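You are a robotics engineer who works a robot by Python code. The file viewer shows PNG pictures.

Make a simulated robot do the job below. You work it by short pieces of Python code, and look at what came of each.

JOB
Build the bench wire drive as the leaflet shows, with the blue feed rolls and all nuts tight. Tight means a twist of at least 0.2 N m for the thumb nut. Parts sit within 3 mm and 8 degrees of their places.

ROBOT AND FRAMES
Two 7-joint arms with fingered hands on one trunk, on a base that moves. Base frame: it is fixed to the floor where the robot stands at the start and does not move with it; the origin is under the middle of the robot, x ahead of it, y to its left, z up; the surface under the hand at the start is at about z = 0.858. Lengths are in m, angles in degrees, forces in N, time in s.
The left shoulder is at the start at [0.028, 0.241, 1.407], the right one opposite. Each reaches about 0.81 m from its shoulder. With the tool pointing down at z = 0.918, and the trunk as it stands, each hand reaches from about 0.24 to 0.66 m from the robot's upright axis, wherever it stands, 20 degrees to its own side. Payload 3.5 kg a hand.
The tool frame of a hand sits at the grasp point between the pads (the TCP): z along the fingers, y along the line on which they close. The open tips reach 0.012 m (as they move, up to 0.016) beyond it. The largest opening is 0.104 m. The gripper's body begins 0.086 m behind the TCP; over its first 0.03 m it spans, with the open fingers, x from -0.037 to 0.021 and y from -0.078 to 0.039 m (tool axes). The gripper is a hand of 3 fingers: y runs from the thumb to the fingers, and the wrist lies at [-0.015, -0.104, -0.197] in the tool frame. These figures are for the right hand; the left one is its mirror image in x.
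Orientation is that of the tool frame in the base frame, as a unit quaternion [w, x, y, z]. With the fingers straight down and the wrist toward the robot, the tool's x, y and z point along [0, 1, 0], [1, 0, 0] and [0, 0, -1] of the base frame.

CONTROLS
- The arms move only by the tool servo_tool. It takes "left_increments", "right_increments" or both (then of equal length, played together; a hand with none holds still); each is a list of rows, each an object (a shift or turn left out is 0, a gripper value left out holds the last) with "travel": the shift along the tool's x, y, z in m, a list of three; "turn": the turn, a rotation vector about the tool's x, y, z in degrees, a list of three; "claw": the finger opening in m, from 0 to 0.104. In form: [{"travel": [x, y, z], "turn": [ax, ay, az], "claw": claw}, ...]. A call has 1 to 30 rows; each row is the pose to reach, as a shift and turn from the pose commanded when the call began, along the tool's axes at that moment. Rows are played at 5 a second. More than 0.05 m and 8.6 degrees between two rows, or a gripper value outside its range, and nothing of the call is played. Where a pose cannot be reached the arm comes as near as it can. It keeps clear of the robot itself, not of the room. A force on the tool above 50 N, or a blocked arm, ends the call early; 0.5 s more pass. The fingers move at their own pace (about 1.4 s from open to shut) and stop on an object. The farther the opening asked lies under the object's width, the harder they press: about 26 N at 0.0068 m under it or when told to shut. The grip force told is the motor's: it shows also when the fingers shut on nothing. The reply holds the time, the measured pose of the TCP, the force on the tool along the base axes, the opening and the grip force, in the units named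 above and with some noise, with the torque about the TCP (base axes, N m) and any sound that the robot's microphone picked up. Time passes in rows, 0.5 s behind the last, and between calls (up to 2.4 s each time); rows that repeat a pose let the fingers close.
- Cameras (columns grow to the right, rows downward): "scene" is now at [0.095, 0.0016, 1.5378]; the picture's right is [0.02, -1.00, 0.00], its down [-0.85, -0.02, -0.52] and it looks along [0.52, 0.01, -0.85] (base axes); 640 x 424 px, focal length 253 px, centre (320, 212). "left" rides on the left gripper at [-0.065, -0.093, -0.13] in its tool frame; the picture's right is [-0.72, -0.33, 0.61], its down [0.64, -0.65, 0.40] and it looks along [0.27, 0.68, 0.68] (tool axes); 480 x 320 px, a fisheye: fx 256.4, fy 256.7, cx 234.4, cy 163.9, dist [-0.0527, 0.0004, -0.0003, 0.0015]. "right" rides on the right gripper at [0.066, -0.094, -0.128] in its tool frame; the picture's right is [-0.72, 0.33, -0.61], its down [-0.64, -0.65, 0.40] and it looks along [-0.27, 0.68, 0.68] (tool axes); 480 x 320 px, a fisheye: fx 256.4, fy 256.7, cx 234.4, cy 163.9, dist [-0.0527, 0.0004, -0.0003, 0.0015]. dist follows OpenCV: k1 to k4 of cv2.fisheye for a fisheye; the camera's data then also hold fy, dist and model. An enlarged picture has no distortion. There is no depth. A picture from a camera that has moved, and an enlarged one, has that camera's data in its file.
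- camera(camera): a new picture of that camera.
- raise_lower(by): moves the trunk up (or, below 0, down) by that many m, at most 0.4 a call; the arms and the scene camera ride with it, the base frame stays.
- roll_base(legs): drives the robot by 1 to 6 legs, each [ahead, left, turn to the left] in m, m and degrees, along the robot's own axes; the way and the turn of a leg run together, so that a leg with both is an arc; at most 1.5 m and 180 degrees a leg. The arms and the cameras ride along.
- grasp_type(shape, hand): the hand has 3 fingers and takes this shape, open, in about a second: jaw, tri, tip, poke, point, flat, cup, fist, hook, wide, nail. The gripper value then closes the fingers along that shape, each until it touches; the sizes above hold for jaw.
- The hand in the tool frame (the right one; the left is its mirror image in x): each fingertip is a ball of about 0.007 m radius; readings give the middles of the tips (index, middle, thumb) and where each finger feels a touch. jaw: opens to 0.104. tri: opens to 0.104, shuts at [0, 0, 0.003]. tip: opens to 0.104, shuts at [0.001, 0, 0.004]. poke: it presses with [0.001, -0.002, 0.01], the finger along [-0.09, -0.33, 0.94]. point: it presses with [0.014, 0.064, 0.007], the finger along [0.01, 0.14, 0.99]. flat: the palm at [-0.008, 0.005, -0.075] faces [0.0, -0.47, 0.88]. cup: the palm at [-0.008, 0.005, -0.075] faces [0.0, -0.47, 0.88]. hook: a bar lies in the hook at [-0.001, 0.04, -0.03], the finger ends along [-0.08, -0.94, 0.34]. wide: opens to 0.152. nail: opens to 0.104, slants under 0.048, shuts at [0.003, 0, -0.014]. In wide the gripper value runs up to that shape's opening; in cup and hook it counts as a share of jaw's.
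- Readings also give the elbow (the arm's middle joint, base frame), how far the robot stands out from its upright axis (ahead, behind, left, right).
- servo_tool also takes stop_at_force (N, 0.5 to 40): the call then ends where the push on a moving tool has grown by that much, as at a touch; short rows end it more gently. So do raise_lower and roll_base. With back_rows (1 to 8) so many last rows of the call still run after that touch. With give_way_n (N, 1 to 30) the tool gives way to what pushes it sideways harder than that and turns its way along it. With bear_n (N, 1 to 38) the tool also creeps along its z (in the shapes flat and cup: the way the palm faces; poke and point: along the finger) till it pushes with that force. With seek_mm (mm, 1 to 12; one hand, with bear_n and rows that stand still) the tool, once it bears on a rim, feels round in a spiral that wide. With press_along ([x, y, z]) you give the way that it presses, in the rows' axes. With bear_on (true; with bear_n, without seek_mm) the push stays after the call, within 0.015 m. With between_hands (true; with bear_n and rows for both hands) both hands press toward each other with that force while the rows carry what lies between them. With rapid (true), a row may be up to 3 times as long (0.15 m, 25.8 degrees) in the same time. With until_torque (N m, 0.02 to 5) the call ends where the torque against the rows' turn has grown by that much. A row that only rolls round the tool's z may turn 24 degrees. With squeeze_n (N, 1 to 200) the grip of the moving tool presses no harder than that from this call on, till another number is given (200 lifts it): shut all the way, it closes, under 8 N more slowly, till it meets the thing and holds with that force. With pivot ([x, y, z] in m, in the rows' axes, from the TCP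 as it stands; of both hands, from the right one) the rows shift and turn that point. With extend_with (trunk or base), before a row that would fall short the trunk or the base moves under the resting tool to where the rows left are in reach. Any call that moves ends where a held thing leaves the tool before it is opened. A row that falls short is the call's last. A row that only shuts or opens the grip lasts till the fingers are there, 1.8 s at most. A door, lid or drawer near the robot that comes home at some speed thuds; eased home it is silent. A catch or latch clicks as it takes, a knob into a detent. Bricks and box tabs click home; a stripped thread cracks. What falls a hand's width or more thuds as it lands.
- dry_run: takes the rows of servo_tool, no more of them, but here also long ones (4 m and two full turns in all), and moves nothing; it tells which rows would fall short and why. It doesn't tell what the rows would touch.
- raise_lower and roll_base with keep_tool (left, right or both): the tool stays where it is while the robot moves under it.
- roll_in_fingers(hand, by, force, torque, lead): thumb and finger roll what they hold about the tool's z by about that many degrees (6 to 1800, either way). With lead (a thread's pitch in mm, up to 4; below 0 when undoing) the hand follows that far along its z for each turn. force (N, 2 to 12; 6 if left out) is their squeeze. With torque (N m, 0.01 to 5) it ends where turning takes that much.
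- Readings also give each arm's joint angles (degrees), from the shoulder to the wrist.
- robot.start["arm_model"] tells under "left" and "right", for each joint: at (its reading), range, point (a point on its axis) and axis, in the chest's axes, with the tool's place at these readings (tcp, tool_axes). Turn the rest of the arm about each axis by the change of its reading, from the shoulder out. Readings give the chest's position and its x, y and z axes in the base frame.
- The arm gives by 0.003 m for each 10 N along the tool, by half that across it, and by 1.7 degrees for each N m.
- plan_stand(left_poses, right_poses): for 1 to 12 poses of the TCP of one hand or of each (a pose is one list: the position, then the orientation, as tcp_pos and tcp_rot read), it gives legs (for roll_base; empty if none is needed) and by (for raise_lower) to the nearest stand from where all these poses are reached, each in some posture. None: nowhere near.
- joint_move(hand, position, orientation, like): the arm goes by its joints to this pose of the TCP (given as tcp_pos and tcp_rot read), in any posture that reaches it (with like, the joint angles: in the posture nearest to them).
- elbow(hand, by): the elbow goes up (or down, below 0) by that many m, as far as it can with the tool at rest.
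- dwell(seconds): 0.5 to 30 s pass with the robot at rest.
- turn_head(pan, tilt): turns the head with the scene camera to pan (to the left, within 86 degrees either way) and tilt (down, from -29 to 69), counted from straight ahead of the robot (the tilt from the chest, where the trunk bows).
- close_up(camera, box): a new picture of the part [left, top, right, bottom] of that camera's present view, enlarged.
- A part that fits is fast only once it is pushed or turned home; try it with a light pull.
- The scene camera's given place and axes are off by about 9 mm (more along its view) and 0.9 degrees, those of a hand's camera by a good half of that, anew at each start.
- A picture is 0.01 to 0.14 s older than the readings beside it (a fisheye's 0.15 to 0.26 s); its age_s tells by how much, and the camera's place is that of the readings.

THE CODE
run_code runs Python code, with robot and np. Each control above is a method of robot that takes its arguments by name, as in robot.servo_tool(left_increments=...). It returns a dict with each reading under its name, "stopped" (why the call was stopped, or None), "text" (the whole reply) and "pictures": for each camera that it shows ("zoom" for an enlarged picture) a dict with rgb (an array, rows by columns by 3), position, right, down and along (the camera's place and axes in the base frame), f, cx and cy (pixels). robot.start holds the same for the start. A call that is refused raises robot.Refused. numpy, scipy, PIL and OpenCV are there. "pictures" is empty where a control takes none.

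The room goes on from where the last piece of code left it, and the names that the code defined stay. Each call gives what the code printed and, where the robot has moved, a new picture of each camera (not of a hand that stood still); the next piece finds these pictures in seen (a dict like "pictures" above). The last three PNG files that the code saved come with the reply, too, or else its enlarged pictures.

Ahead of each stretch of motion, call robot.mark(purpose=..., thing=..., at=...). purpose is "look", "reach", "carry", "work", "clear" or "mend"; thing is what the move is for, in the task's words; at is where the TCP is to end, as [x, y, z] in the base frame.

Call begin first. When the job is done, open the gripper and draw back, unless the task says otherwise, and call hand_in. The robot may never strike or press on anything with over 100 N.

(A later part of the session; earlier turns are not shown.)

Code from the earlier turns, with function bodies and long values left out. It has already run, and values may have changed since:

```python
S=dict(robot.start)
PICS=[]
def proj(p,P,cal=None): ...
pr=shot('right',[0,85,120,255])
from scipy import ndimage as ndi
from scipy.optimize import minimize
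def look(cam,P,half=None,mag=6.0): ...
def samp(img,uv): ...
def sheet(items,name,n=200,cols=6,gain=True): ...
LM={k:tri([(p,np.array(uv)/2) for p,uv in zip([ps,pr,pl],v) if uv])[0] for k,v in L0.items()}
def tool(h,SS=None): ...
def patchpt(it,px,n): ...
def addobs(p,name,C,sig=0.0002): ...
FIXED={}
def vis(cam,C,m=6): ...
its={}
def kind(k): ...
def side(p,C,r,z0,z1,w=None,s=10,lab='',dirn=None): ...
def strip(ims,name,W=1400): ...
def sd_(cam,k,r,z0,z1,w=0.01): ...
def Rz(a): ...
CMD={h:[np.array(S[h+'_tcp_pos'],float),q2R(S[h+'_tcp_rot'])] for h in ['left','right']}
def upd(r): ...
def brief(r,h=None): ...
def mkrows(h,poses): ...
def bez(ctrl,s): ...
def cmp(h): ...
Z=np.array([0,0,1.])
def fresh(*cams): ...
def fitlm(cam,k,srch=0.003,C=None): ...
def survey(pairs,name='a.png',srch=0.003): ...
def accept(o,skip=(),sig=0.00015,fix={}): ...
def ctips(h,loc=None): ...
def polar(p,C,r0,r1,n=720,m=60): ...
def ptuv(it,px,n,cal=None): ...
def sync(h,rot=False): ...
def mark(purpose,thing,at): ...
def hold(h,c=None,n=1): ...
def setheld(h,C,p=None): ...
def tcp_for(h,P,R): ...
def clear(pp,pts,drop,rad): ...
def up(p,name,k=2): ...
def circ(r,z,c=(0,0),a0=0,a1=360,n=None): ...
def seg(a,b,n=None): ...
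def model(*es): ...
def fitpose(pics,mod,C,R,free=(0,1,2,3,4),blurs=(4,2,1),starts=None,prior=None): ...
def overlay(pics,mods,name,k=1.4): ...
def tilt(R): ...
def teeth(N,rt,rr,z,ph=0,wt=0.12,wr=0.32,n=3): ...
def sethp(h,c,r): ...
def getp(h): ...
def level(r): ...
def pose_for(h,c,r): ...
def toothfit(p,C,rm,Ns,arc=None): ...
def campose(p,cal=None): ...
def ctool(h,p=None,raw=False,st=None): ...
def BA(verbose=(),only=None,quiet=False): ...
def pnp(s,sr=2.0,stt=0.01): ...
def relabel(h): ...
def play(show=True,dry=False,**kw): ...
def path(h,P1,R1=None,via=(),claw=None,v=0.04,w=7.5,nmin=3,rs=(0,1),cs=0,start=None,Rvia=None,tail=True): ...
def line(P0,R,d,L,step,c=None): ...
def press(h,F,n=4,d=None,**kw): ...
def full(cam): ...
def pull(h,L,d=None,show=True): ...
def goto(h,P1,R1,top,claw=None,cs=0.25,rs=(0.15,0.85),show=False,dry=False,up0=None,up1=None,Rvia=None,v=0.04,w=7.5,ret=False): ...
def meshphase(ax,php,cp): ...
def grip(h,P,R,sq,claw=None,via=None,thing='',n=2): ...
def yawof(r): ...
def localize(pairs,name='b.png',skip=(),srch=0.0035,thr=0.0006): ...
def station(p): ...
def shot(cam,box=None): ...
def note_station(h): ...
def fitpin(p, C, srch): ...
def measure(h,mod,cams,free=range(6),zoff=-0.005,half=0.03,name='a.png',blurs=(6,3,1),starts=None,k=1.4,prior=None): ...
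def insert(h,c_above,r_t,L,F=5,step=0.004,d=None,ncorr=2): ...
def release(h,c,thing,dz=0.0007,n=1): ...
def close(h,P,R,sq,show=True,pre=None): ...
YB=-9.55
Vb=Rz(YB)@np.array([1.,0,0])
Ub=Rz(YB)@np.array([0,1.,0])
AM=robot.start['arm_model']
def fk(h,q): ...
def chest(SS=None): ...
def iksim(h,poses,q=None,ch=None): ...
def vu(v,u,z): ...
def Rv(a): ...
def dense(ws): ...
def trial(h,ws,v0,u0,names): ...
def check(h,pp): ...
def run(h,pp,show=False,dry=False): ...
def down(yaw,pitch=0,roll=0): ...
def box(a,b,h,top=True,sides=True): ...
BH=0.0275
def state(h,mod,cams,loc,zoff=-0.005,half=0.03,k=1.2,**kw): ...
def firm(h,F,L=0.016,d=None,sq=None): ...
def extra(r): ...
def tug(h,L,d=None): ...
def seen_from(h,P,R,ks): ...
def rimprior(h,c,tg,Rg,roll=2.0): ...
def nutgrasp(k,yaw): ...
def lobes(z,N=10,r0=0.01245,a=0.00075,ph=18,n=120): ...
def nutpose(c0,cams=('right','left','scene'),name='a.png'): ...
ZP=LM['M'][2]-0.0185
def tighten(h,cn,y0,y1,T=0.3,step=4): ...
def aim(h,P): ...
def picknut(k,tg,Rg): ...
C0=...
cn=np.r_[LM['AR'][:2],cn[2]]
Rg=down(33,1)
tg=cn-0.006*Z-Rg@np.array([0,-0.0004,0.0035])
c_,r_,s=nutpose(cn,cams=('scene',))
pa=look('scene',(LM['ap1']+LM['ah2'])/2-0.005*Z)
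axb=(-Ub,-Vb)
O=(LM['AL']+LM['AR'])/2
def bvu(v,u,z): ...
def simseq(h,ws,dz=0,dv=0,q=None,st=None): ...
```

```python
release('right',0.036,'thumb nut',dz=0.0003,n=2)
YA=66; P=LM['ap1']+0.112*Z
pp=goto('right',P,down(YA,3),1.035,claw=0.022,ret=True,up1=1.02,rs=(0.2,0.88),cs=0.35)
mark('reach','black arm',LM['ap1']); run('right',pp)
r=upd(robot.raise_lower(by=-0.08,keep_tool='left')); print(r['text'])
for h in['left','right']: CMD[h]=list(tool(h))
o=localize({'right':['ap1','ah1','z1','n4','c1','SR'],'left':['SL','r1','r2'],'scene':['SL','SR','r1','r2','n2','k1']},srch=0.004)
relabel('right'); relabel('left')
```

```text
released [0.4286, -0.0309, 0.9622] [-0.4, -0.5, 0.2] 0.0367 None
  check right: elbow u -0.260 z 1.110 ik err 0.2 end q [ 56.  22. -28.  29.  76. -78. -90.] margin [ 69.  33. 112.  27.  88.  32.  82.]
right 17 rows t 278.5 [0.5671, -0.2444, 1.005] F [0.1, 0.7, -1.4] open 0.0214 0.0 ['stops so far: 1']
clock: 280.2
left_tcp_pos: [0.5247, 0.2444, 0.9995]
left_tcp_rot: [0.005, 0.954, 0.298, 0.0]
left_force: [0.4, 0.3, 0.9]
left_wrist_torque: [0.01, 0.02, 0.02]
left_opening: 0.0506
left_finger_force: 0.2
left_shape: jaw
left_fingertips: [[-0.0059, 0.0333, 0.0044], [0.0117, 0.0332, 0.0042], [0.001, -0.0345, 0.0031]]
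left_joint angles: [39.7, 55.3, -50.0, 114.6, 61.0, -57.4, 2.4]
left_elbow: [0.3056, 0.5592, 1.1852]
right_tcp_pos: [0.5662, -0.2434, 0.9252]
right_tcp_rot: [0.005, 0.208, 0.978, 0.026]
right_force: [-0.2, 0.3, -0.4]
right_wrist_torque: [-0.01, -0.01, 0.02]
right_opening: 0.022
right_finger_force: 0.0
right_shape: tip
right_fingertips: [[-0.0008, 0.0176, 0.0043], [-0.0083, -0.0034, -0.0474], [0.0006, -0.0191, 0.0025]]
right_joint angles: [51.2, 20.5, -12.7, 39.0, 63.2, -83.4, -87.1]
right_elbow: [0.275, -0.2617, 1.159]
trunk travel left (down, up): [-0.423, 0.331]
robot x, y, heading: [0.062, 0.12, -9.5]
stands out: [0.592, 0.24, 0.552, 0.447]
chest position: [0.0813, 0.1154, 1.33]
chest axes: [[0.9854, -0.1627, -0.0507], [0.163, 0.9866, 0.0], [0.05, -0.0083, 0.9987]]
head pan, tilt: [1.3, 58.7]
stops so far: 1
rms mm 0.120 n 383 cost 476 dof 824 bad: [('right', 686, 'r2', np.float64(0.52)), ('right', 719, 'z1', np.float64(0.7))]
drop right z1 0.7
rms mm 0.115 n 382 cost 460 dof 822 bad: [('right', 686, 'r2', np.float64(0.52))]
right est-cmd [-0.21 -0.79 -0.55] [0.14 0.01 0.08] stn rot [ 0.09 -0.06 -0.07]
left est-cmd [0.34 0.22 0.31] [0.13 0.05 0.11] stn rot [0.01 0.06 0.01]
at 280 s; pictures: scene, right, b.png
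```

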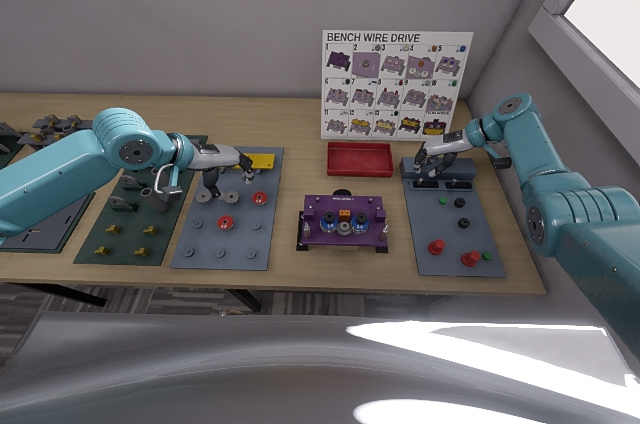

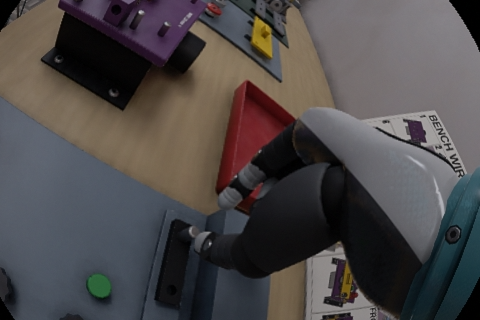

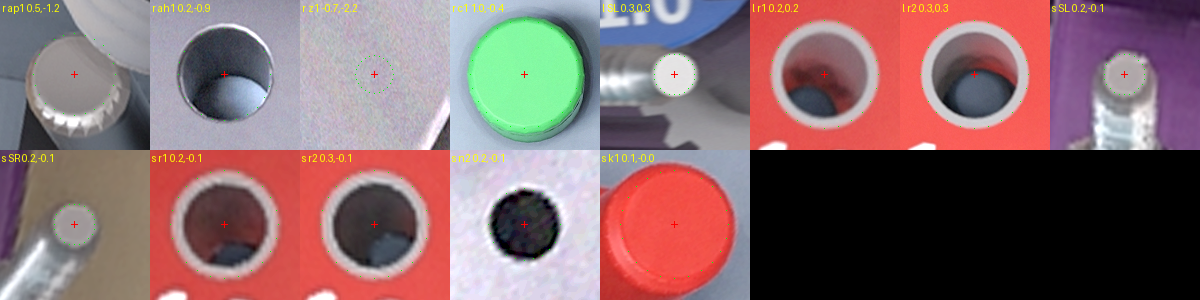

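```python
AT=0.009; AP=0.019
def armmodel(T=AT):
    x0,x1,w=-.0143,.0567,.0087; c=[(x1,w),(x0,w),(x0,-w),(x1,-w)]
    es=[seg((*c[i],-AP),(*c[(i+1)%4],-AP)) for i in range(4)]+[seg((*c[i],-AP-T),(*c[(i+1)%4],-AP-T)) for i in range(4)]
    return model(*es,circ(.0044,-AP,(.046,0),n=60),circ(.0038,0,n=40))
MA=armmodel(); HOLE=np.array([0.046,0,-AP-AT])
ya=YB-90
pR=look('right',LM['ah1']+0.02*Ub,0.045); pS=look('scene',LM['ah1']+0.02*Ub)
ca,ra,s=fitpose([pR,pS],MA,LM['ap1'],Rz(ya),free=[0,1,2,5],blurs=(3,1)); print((ca-LM['ap1'])*1000,yawof(ra),s)
overlay([pR],[(MA,ca,ra)],'c.png',2)
Rg=down(YA,2.5); tg=ca-0.008*Z-Rg@np.array([0,-0.0005,0.0035])
mark('reach','black arm',tg)
pp=path('right',tg,Rg,via=[tg+0.02*Z],v=0.02,nmin=5,rs=(0,0.5)); run('right',pp)
close('right',tg,Rg,10)
o=localize({'right':['c1','n4','n2'],'scene':['SL','SR','n2','k1']}); relabel('right')
sethp('right',ca,ra)
def measarm(cams,**kw):
    c,r=getp('right'); ps=[look(cm,c+r@np.array([0.022,0,-0.018]),0.045) for cm in cams]
    c2,r2,s=fitpose(ps,MA,c,r,free=range(6),**kw)
    print('arm',c2,'moved',((c2-c)*1000).round(2),'tilt',np.array(tilt(r2)),'yaw %.2f'%yawof(r2),'score %.2f'%s); overlay(ps,[(MA,c2,r2)],'a.png',1.4); sethp('right',c2,r2); return c2,r2
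ca,ra=measarm(['right','scene'],blurs=(4,2,1))
```

```text
[-0.8663 -0.1607 -0.0095] -99.39500604678764 5.773600882940194
  check right: elbow u -0.210 z 1.161 ik err 0.1 end q [ 56.  18. -13.  23.  63. -77. -97.] margin [114.  41. 134.  21. 101.  33.  75.]
right 5 rows t 281.5 [0.5654, -0.2444, 0.8874] F [1.0, 0.0, -0.2] open 0.022 0.0 ['stops so far: 1']
grip 0.0063 4.5 F [0.3, -0.1, -0.2] tips [[0.0016, 0.0103, 0.0038], [-0.0089, -0.0024, -0.0538], [-0.0001, -0.0095, 0.0028]] touch [[-0.001, 0.0053, 0.0044], None, [-0.0023, -0.0049, 0.0029]] None
rms mm 0.115 n 387 cost 464 dof 835 bad: [('right', 686, 'r2', np.float64(0.52))]
right est-cmd [-0.83  0.14 -1.16] [ 0.14  0.05 -0.05] stn rot [-0.02  0.01  0.01]
in hand [-0.81  0.12 -5.64] tilt (np.float64(2.61), np.float64(0.1))
arm [ 0.5673 -0.2448  0.8919] moved [ 1.93 -0.06 -0.15] tilt [ 1.17 -0.28] yaw -98.76 score 5.18
in hand [-2.59  0.84 -5.46] tilt (np.float64(2.83), np.float64(-1.08))
at 283 s; pictures: scene, right, c.png, b.png, a.png
```

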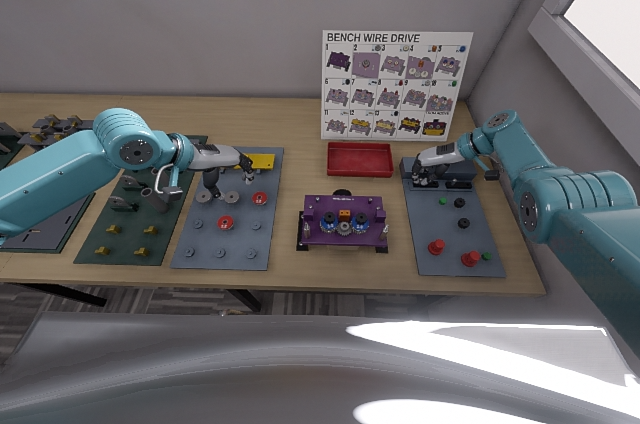

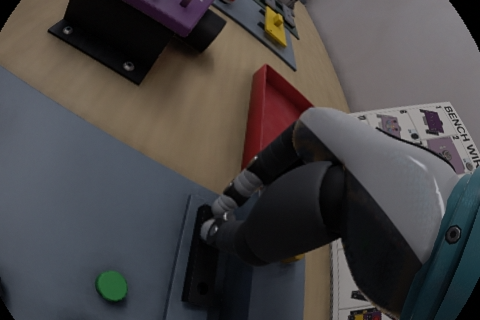

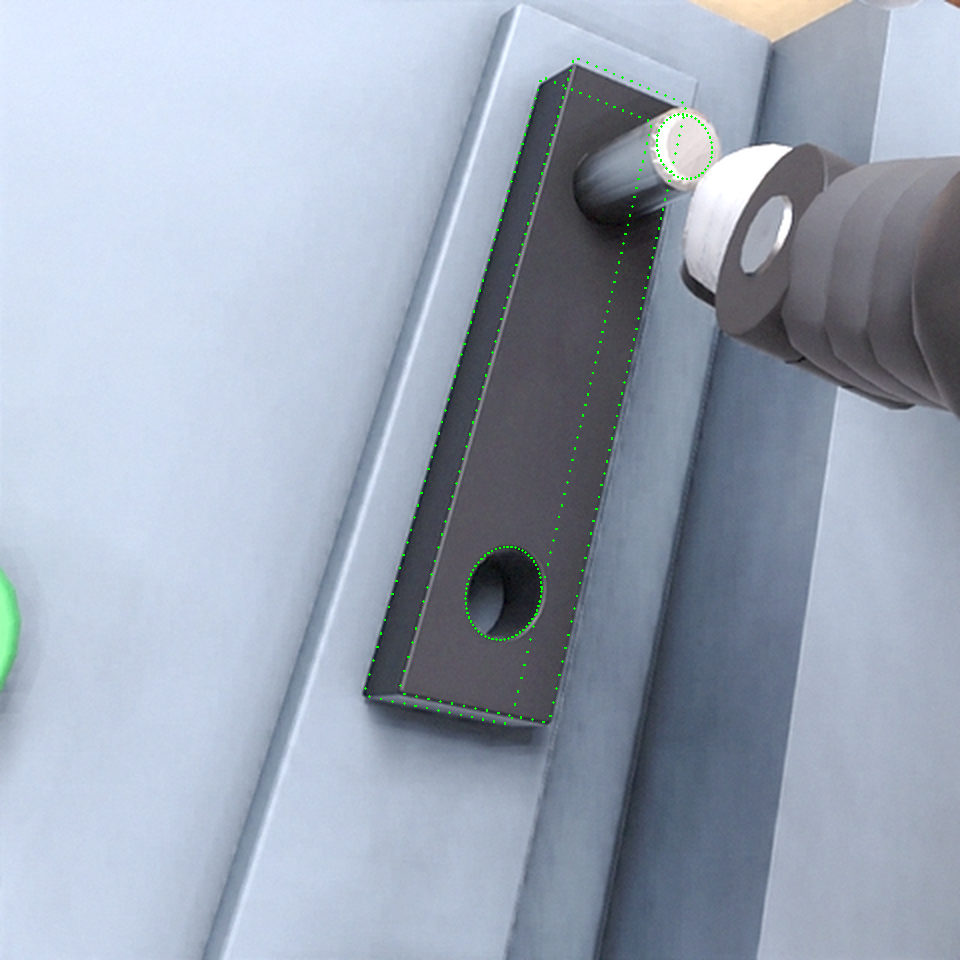

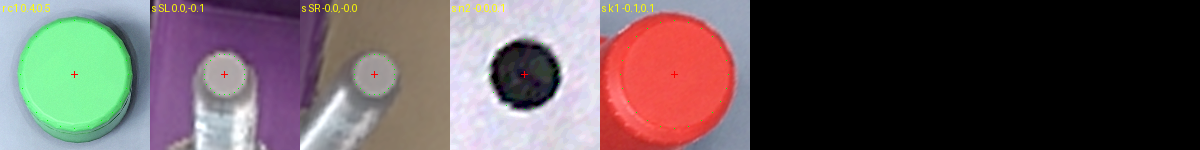

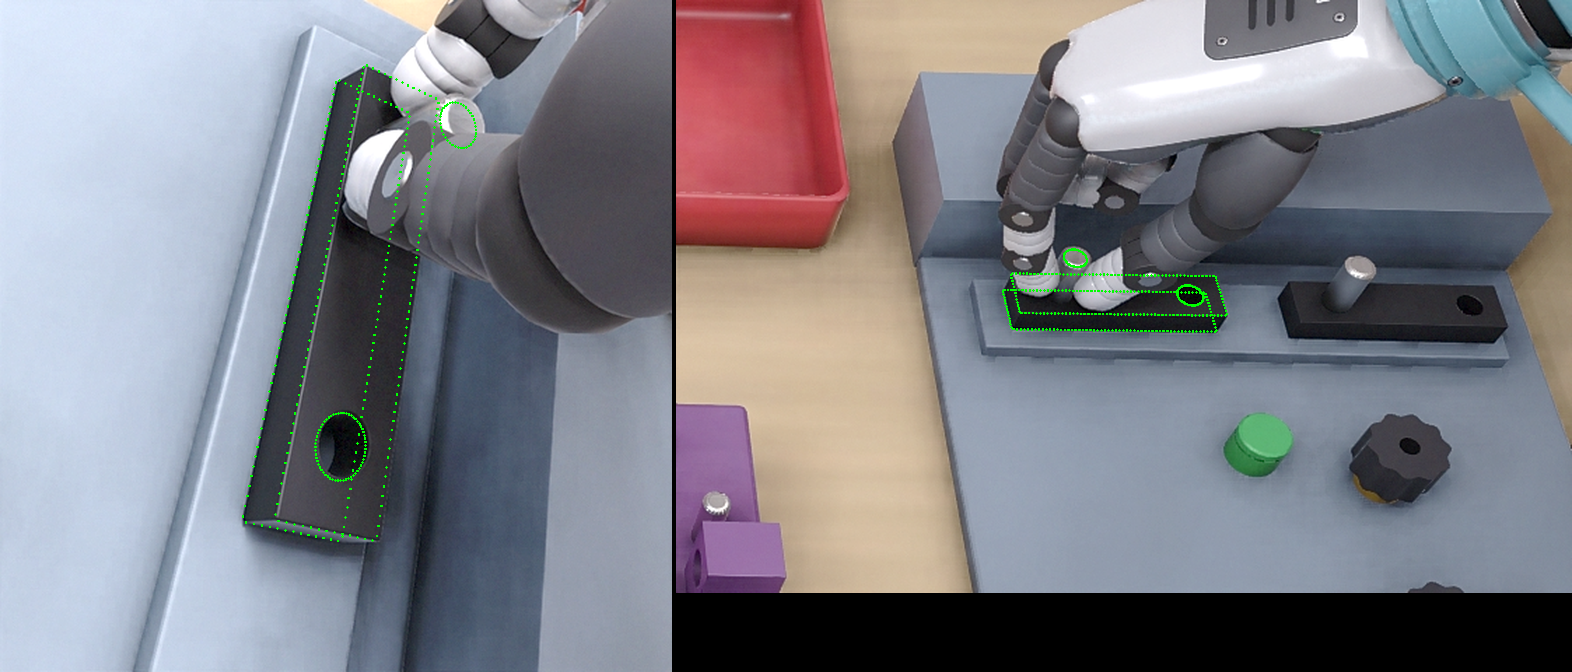

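```python
mark('mend','black arm',tg)
cpin=ca-0.008*ra[:,2]; cpin[2]=LM['ap1'][2]-0.008
tg=cpin-Rg@np.array([0.0007,-0.0003,0.0035]); print((tg-CMD['right'][0])*1000)
P0=CMD['right'][0].copy()
play(right=[(P0,CMD['right'][1],0.016),((P0+tg)/2,Rg,None),(tg,Rg,None)],show=False)
close('right',tg,Rg,10)
o=localize({'right':['c1','n4','n2'],'scene':['SL','SR','n2','k1']}); relabel('right')
sethp('right',np.r_[cpin[:2],LM['ap1'][2]],level(ra))
ca,ra=measarm(['right','scene'],blurs=(4,2,1))
```

```text
[ 3.1524 -0.6334  1.1614]
grip 0.0086 10.4 F [0.2, -0.3, -0.2] tips [[0.0017, 0.0087, 0.0027], [-0.008, -0.0029, -0.0536], [0.0005, -0.01, 0.0019]] touch [[0.0007, 0.0044, 0.0019], None, [-0.0008, -0.0047, 0.0022]] None
rms mm 0.114 n 392 cost 469 dof 848 bad: [('right', 686, 'r2', np.float64(0.52))]
right est-cmd [-0.64 -0.53 -0.51] [-0.39  0.07 -0.03] stn rot [0.02 0.01 0.01]
in hand [ 0.32  0.78 -4.98] tilt (np.float64(2.11), np.float64(-0.09))
arm [ 0.5664 -0.2453  0.8927] moved [-0.73 -0.52  0.64] tilt [ 1.42 -1.19] yaw -98.30 score 5.11
in hand [ 0.77  0.03 -5.65] tilt (np.float64(1.61), np.float64(-1.88))
at 287 s; pictures: scene, b.png, a.png
```

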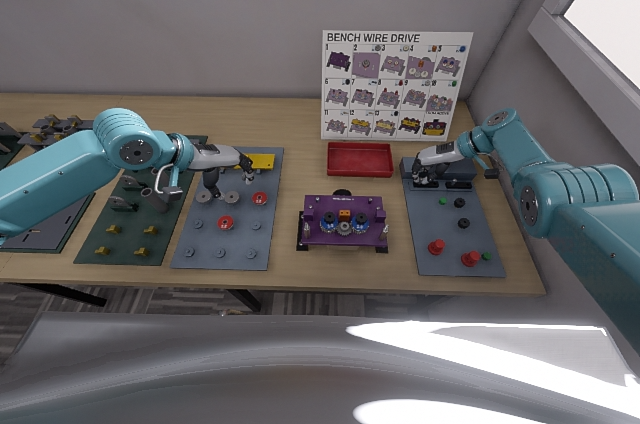

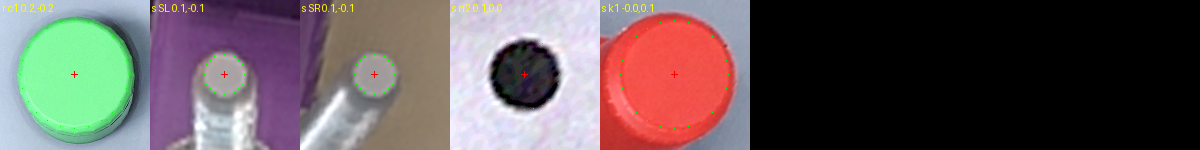

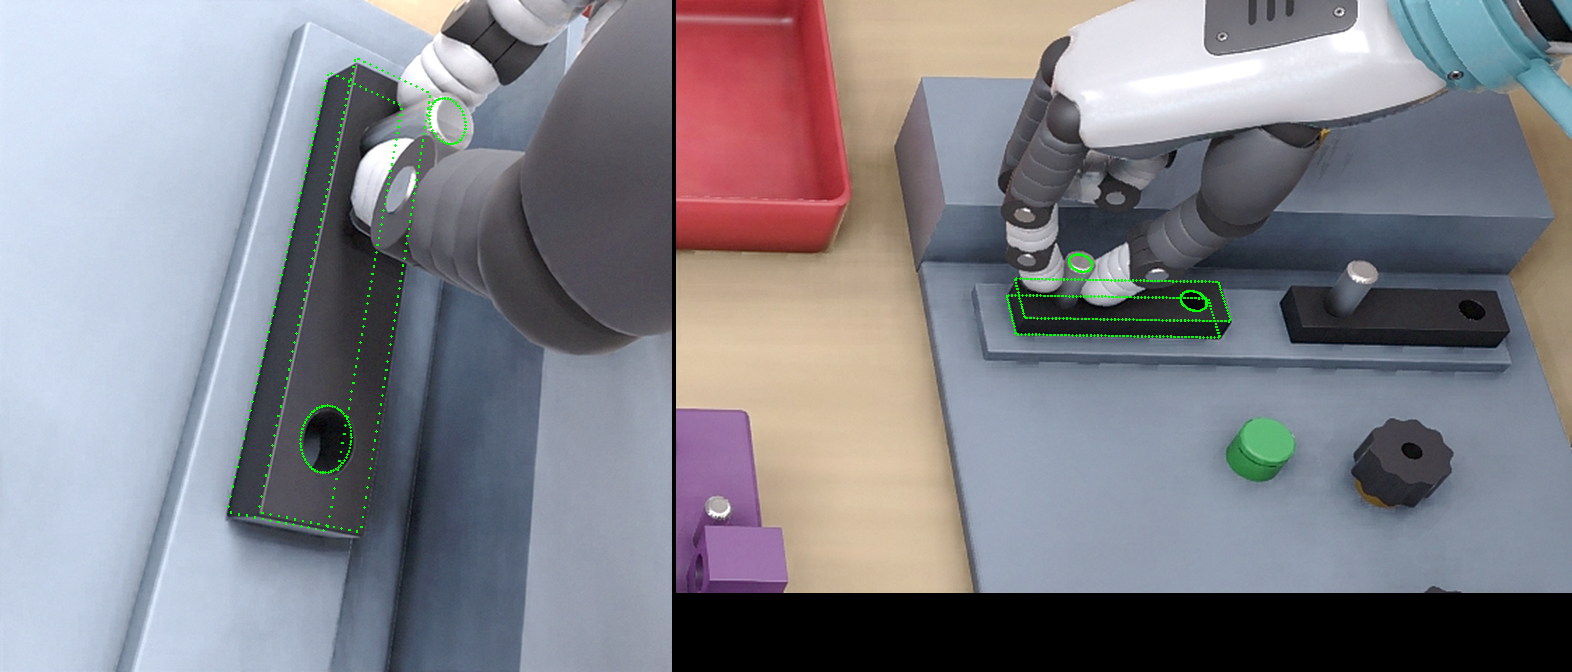

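```python
def armmodel(x0=-.0143,x1=.0567,w=.0087,T=.009,ap=.019,hd=.046):
    c=[(x1,w),(x0,w),(x0,-w),(x1,-w)]
    es=[seg((*c[i],-ap),(*c[(i+1)%4],-ap),30 if i%2==0 else 14) for i in range(4)]+[seg((*c[i],-ap-T),(*c[(i+1)%4],-ap-T),30 if i%2==0 else 14) for i in range(4)]
    return model(*es,circ(.0044,-ap,(hd,0),n=60),circ(.0038,0,n=40))
def edgescore(pics,mod,c,r,s=1.0,cache={}):
    tot=0; P,T=mod; W=c+P@r.T; W2=W+1e-4*T@r.T
    for p in pics:
        if (p['id'],s) not in cache:
            im=np.sqrt(p['rgb'].astype(np.float32)+4)*12; cache[(p['id'],s)]=(ndi.gaussian_filter(im,(s,s,0),order=(0,1,0))*s,ndi.gaussian_filter(im,(s,s,0),order=(1,0,0))*s)
        gx,gy=cache[(p['id'],s)]; uv=proj(p,W); t=proj(p,W2)-uv; t/=np.linalg.norm(t,axis=1)[:,None]+1e-12; a,b=samp(gx,uv),samp(gy,uv)
        tot+=np.sqrt(np.maximum(np.linalg.norm(a*(-t[:,1:2])+b*t[:,0:1],axis=1)-np.linalg.norm(a*t[:,0:1]+b*t[:,1:2],axis=1),0)+0.5).mean()
    return tot
x=np.array([-14.3,56.7,8.7,9,19,46,-0.8,-0.1,0,0.15])
for s_ in(2.0,1.0):
    f=lambda x:-edgescore([pR,pS,its['right'][9][0]],armmodel(*(x[:6]/1000)),LM['ap1']+x[6:9]/1000,Rz(ya+x[9]),s_)
    x=minimize(f,x,method='Powell',options=dict(xtol=0.02,ftol=1e-4,direc=np.eye(10)*0.3),bounds=[(v-1.2,v+1.2) for v in x]).x; print(x.round(2),f(x))
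overlay([pR],[(armmodel(*(x[:6]/1000)),LM['ap1']+x[6:9]/1000,Rz(ya+x[9]))],'c.png',2)
pb=look('scene',bvu(.02,-.05,.94)); pb2=look('scene',bvu(.02,.05,.94))
sheet([(pb,bvu(.02,-.085,ZP+0.024),[.01],0.025,'R top z+24',axb),(pb2,bvu(.02,.085,ZP+0.024),[.01],0.025,'L top z+24',axb),(pr,bvu(.02,-.085,ZP+0.024),[.01],0.025,'R top z+24',axb)],'a.png',n=500,cols=3)
```

```text
[-13.73  56.97   8.95   9.15  18.62  46.04  -0.65   0.01  -0.49   0.09] -9.992834648040603
[-13.73  56.98   8.92   9.25  18.47  46.07  -0.41  -0.03  -0.87  -0.02] -9.21570199333834
at 287 s; pictures: c.png, a.png
```

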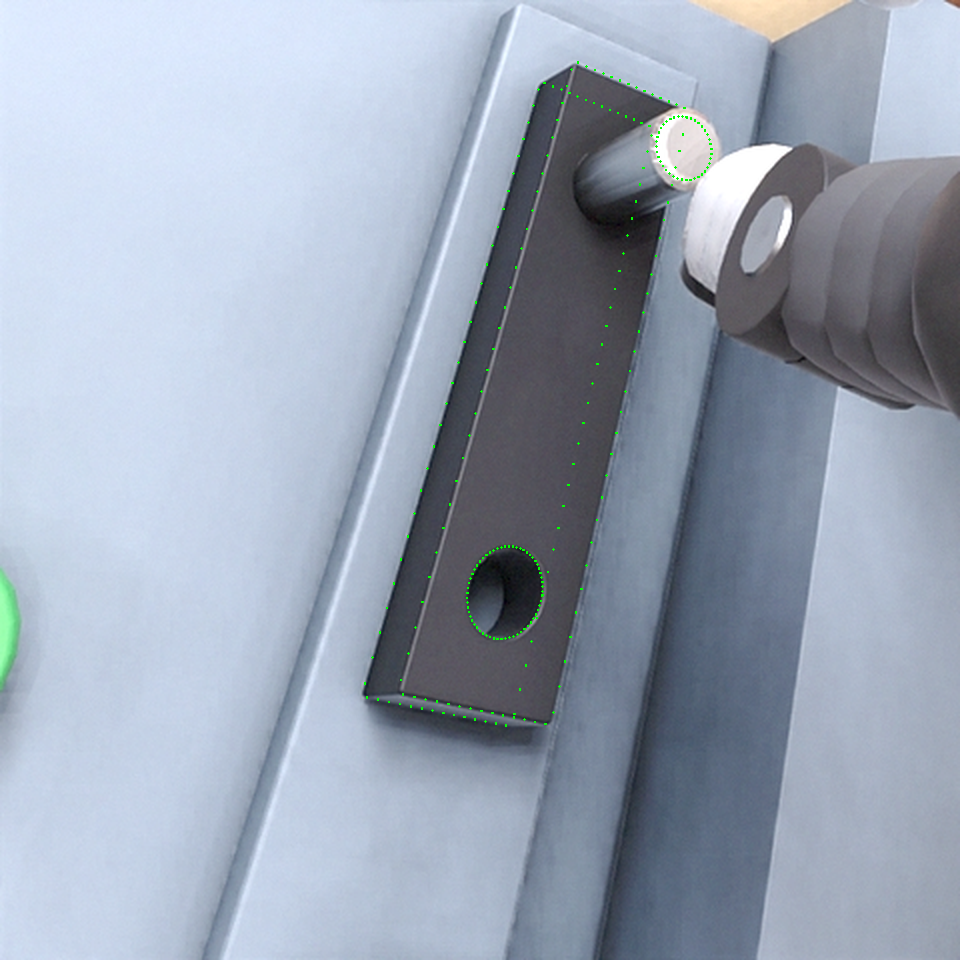

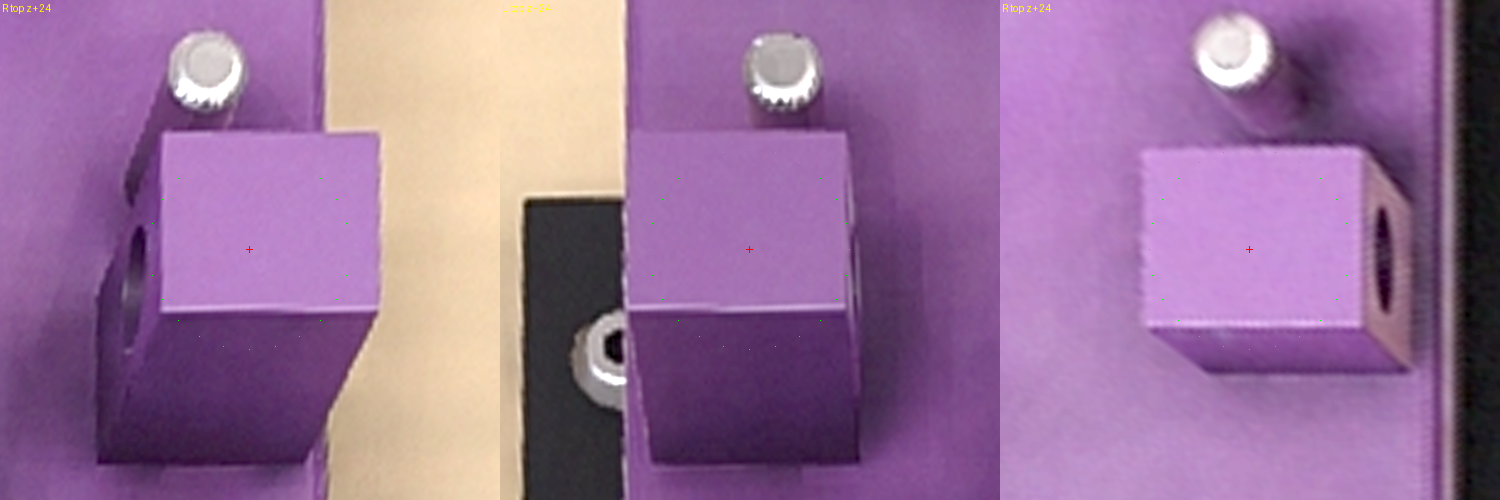

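```python
AT=0.0092; AP=0.0186; MA=armmodel(-.0138,.057,.0089,AT,AP,.04605); HOLE=np.array([0.04605,0,-AP-AT])
ca,ra=measarm(['right','scene'],blurs=(2,1)); sethp('right',ca,level(ra))
LM['PRs']=bvu(.04145,-.0821,LM['PR'][2]); LM['PLs']=bvu(.04145,.0821,LM['PL'][2])
def armtarget(k,yaw,gap): r=Rz(yaw); return LM[k]+gap*Z-r@HOLE,r
P1,R1=pose_for('right',*armtarget('PRs',YB-90,0.012))
pp=goto('right',P1,R1,1.02,ret=True,v=0.035)
mark('carry','black arm',P1-0.032*Z); run('right',pp)
LOCA={'right':['SR','SL','r2','r1','PL','RL'],'scene':['SL','SR','r1','r2']}
o=localize(LOCA); relabel('right')
ca,ra=measarm(['right','scene'],blurs=(6,3,1)); print('hole off',((ca+ra@HOLE-LM['PRs'])*1000).round(2))
```

```text
arm [ 0.5669 -0.2454  0.8919] moved [ 0.46 -0.12 -0.83] tilt [ 1.35 -0.86] yaw -98.50 score 5.42
in hand [ 0.3   0.08 -4.82] tilt (np.float64(1.87), np.float64(-1.67))
in hand [ 0.3   0.08 -4.82] tilt (np.float64(2.11), np.float64(-0.09))
  check right: elbow u -0.224 z 1.065 ik err 0.2 end q [ 25.  14. -21. 102.  51. -89. -42.] margin [ 91.  37. 126.  22. 101.  21.  76.]
right 16 rows t 289.9 [0.4718, -0.0372, 0.9769] F [0.0, 0.2, -0.7] open 0.0086 9.9 ['stops so far: 1']
rms mm 0.228 n 402 cost 592 dof 871 bad: [('right', 686, 'r2', np.float64(0.52)), ('right', 757, 'SL', np.float64(3.87))]
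drop right SL 3.87
rms mm 0.123 n 401 cost 493 dof 869 bad: [('right', 686, 'r2', np.float64(0.52))]
drop right PL 0.65
rms mm 0.119 n 400 cost 489 dof 867 bad: [('right', 686, 'r2', np.float64(0.52))]
drop right RL 0.7
rms mm 0.114 n 399 cost 485 dof 865 bad: [('right', 686, 'r2', np.float64(0.52))]
right est-cmd [1.76 0.84 1.21] [ 0.36 -0.09  0.22] stn rot [ 0.15 -0.08 -0.03]
arm [ 0.4712 -0.0371  0.9808] moved [-0.47  0.01  0.54] tilt [ 1.51 -1.34] yaw -99.83 score 5.90
in hand [ 0.73 -0.08 -5.37] tilt (np.float64(1.89), np.float64(-1.96))
hole off [ 0.33  1.52 12.91]
at 290 s; pictures: scene, right, b.png, a.png
```

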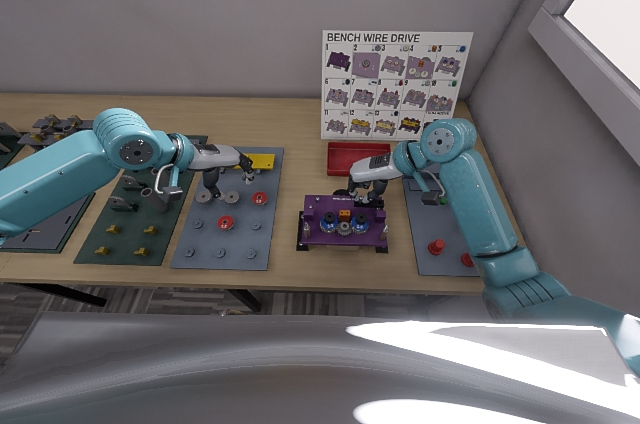

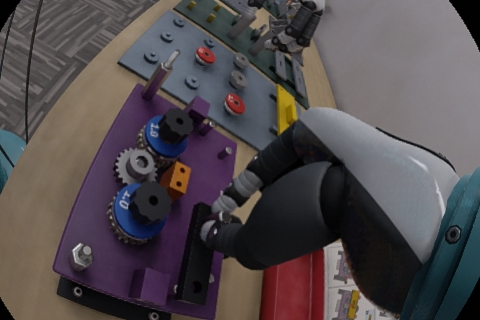

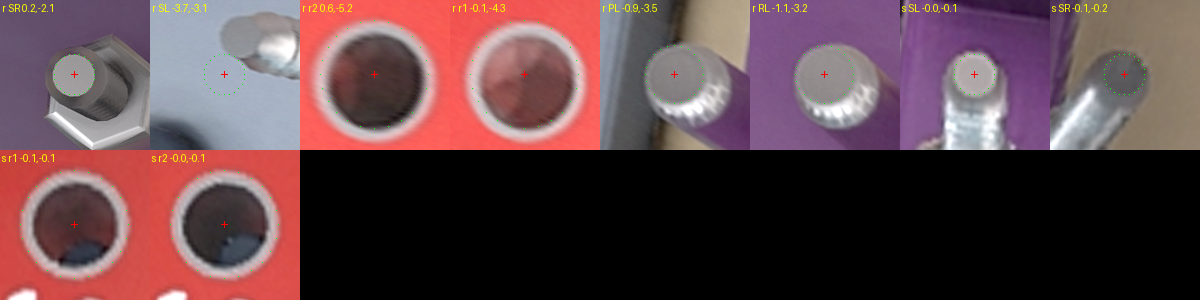

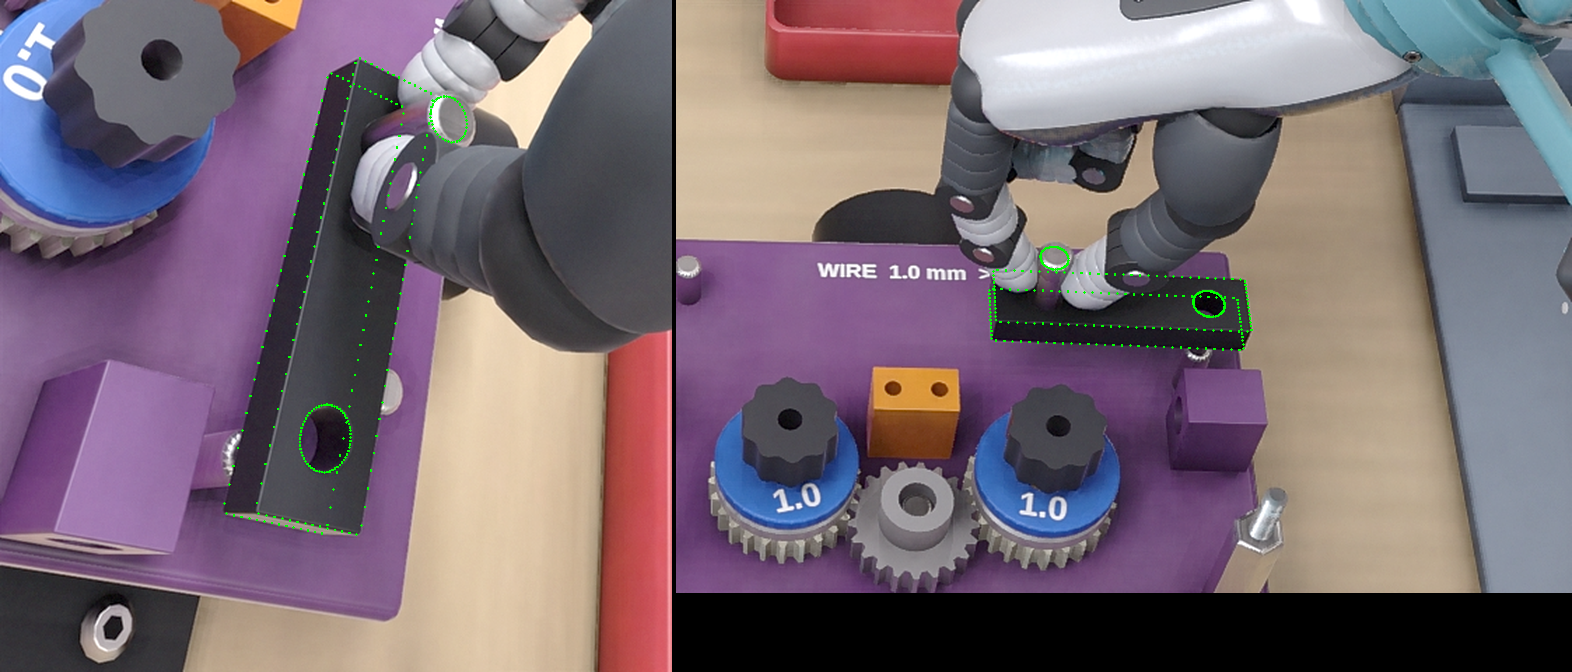

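```python
LM['n5']=np.r_[LM['AL'][:2],ZP+0.044]; LM['n6']=np.r_[LM['AR'][:2],ZP+0.044]
LM['o3']=bvu(.0206,.0065,ZP+BH); LM['o4']=bvu(.0206,-.0065,ZP+BH)
for k in['n5','n6','o3','o4']: FIXED[k]=(LM[k].copy(),0.0005)
full('left')
o=survey({'right':['n5','n6','o3','o4'],'scene':['n5','n6','o3','o4']},'b.png'); accept(o)
BA(['n5','n6','o3','o4','PR','PL','AL','AR']); relabel('right')
ZP=LM['M'][2]-0.0185; O=(LM['AL']+LM['AR'])/2
LM['PRs']=bvu(.04145,-.0821,LM['PR'][2]); LM['PLs']=bvu(.04145,.0821,LM['PL'][2])
ca,ra=measarm(['right','scene'],blurs=(3,1)); print('hole off',((ca+ra@HOLE-LM['PRs'])*1000).round(2),(LM['PR']-LM['PRs'])*1000,(LM['PL']-LM['PLs'])*1000)
overlay([look('right',LM['PRs'],0.02)],[(model(circ(.004,-.0012),circ(.004,-.02)),LM['PRs'],np.eye(3)),(MA,ca,ra)],'c.png',1.6)
```

```text
rms mm 0.111 n 407 cost 477 dof 881 bad: []
scene [-0.116 -0.122 -0.15 ] [ 3.61  8.68 -4.69] sd [0.04 0.03 0.03] [0.41 0.48 0.43]
left [ 0.487 -0.832  0.182] [ 2.74 -0.66  1.8 ] sd [0.05 0.05 0.04] [0.25 0.24 0.3 ]
right [-0.28   0.096 -0.393] [ 6.62 -3.92  5.18] sd [0.04 0.04 0.04] [0.23 0.21 0.27]
n5 [0.441  0.0399 0.9632] [0.22 0.26 0.33]
n6 [ 0.429  -0.031   0.9633] [0.23 0.22 0.37]
o3 [0.4562 0.0078 0.947 ] [0.24 0.23 0.34]
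o4 [ 0.4541 -0.005   0.947 ] [0.24 0.23 0.35]
PR [ 0.4623 -0.0832  0.9391] [0.27 0.18 0.42]
PL [0.49   0.0788 0.9391] [0.31 0.25 0.42]
AL [0.4412 0.04   0.9535] [0.17 0.16 0.3 ]
AR [ 0.4293 -0.0311  0.9535] [0.16 0.15 0.3 ]
arm [ 0.4717 -0.0372  0.9807] moved [ 0.22  0.06 -0.32] tilt [ 1.85 -1.6 ] yaw -99.65 score 5.77
in hand [ 0.55  0.05 -5.04] tilt (np.float64(1.77), np.float64(-2.37))
hole off [ 0.56  1.53 12.8 ] [-0.1857  0.2205  0.    ] [0.2778 0.2066 0.    ]
at 290 s; pictures: b.png, a.png, c.png
```

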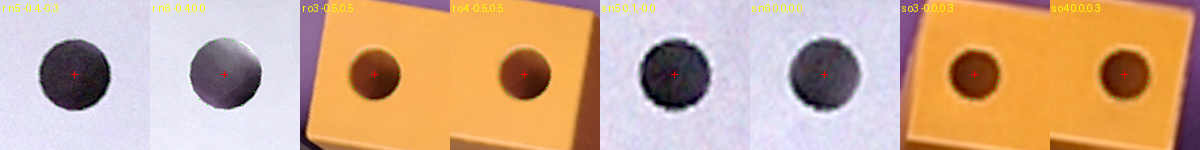

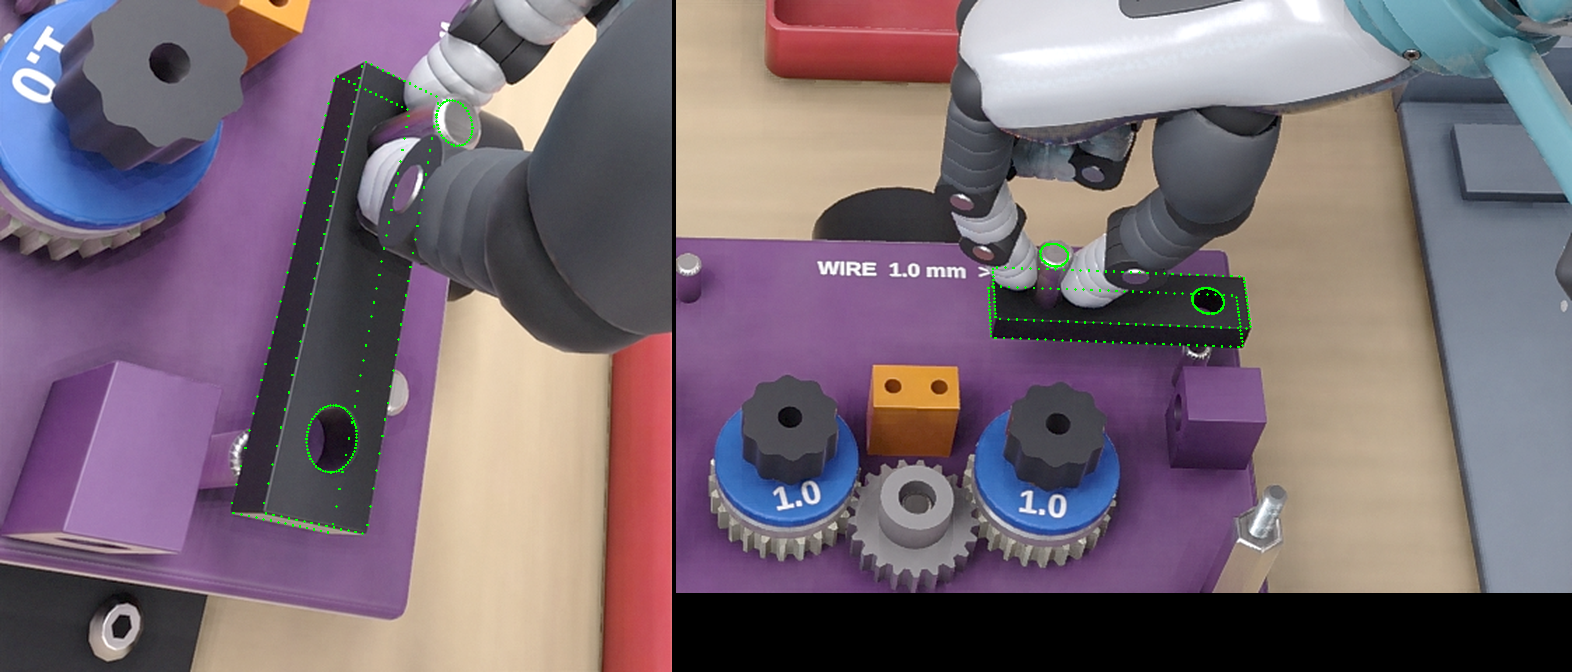

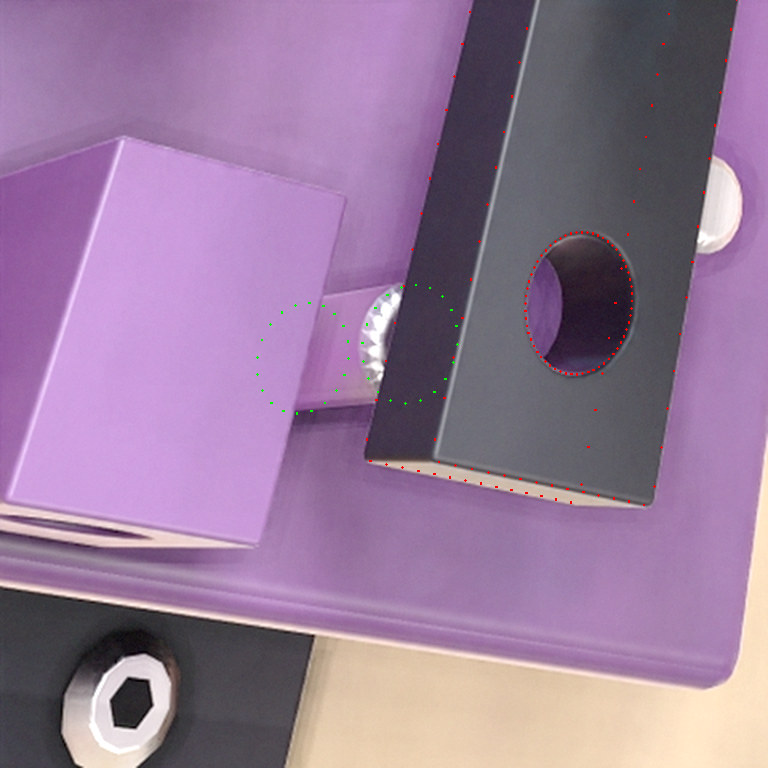

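```python
P1,R1=pose_for('right',*armtarget('PRs',YB-90,0.002))
run('right',path('right',P1,R1,v=0.006,w=2,nmin=5))
LOCA={'right':['SR','n5','n6','o3','o4'],'scene':['SL','SR','n5','n6']}
o=localize(LOCA); relabel('right')
ca,ra=measarm(['right','scene'],blurs=(3,1)); print('hole off',((ca+ra@HOLE-LM['PRs'])*1000).round(2))
```

```text
check right: elbow u -0.179 z 1.063 ik err 0.0 end q [ 23.  15. -22. 103.  49. -86. -43.] margin [ 89.  37. 125.  41. 113.  27. 129.]
right 5 rows t 291.1 [0.4693, -0.037, 0.9647] F [0.4, -0.1, -0.4] open 0.0086 9.8 ['stops so far: 1']
rms mm 0.111 n 416 cost 491 dof 902 bad: []
right est-cmd [-0.3   0.13  0.5 ] [ 0.13 -0.14 -0.13] stn rot [ 0.13 -0.04  0.  ]
arm [ 0.4696 -0.0378  0.969 ] moved [-0.23  0.03 -0.44] tilt [-1.11 -0.06] yaw -99.53 score 5.09
in hand [ 0.79 -0.03 -4.61] tilt (np.float64(1.43), np.float64(-1.46))
hole off [0.02 0.17 1.87]
at 291 s; pictures: scene, right, b.png, a.png
```

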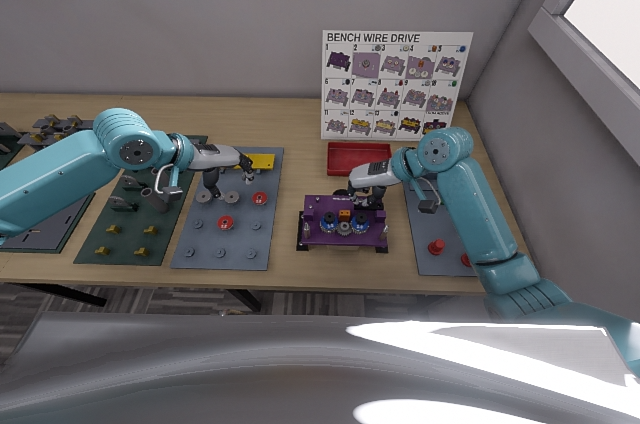

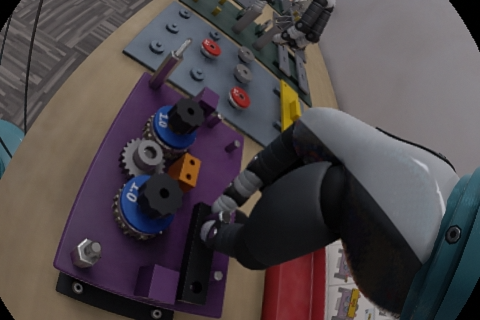

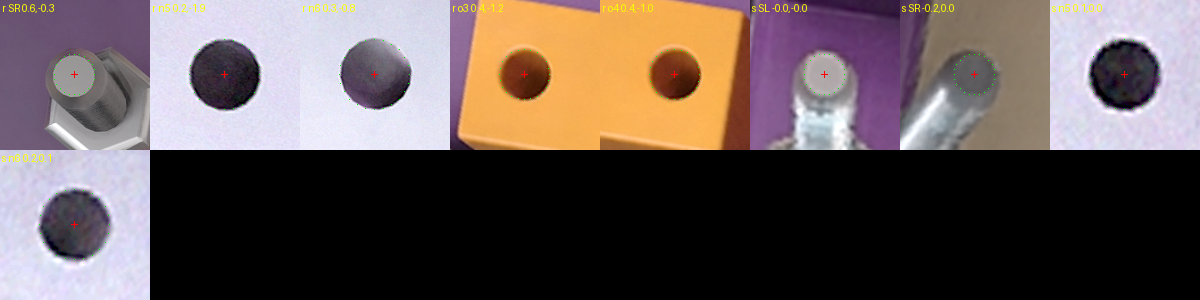

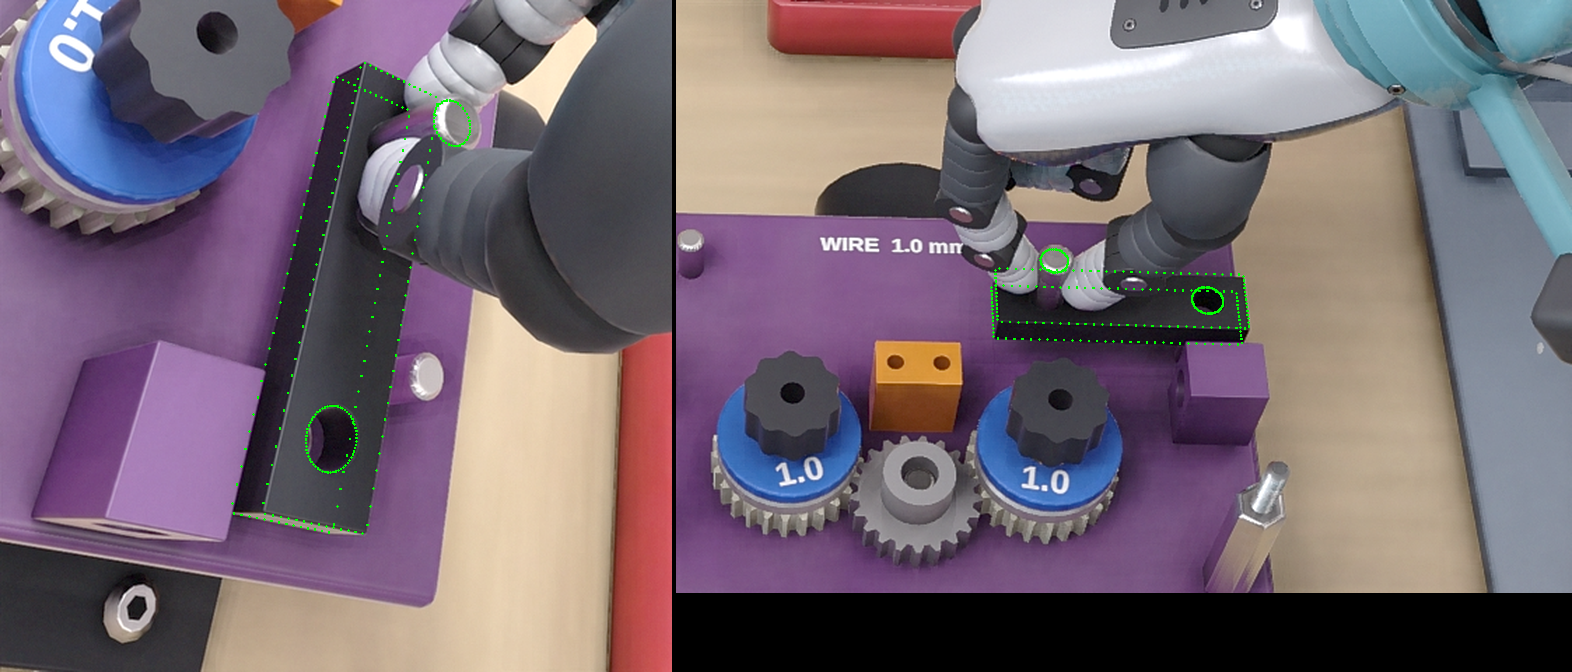

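```python
P0,Rs=CMD['right']
r=play(right=line(P0,Rs,-Z,0.002+0.020+0.004,0.0035),stop_at_force=2.5,show=False); print(r['stopped'],S['right_force'],S['right_tcp_pos'])
o=localize(LOCA); relabel('right')
ca,ra=measarm(['right','scene'],blurs=(4,2,1)); print('hole off',((ca+ra@HOLE-LM['PRs'])*1000).round(2),'pin end above plate',(ca[2]-AP-AT-ZP)*1000)
```

```text
stopped in row 8 (right hand): the force on the tool changed by as much as was asked; the commanded pose now lies on the row's line, as far along as the tool got [0.2, 0.5, 1.3] [0.4717, -0.0376, 0.9437]
rms mm 0.111 n 425 cost 503 dof 923 bad: []
right est-cmd [-0.83 -0.8  -1.34] [ 0.08 -0.01  0.12] stn rot [ 0.12 -0.   -0.04]
arm [ 0.4703 -0.038   0.9475] moved [0.43 0.12 0.52] tilt [0.53 0.16] yaw -99.90 score 3.91
in hand [ 0.43  0.28 -5.11] tilt (np.float64(2.3), np.float64(-2.91))
hole off [ -0.37  -0.09 -19.27] pin end above plate 0.38932987445272627
at 293 s; pictures: scene, right, b.png, a.png
```

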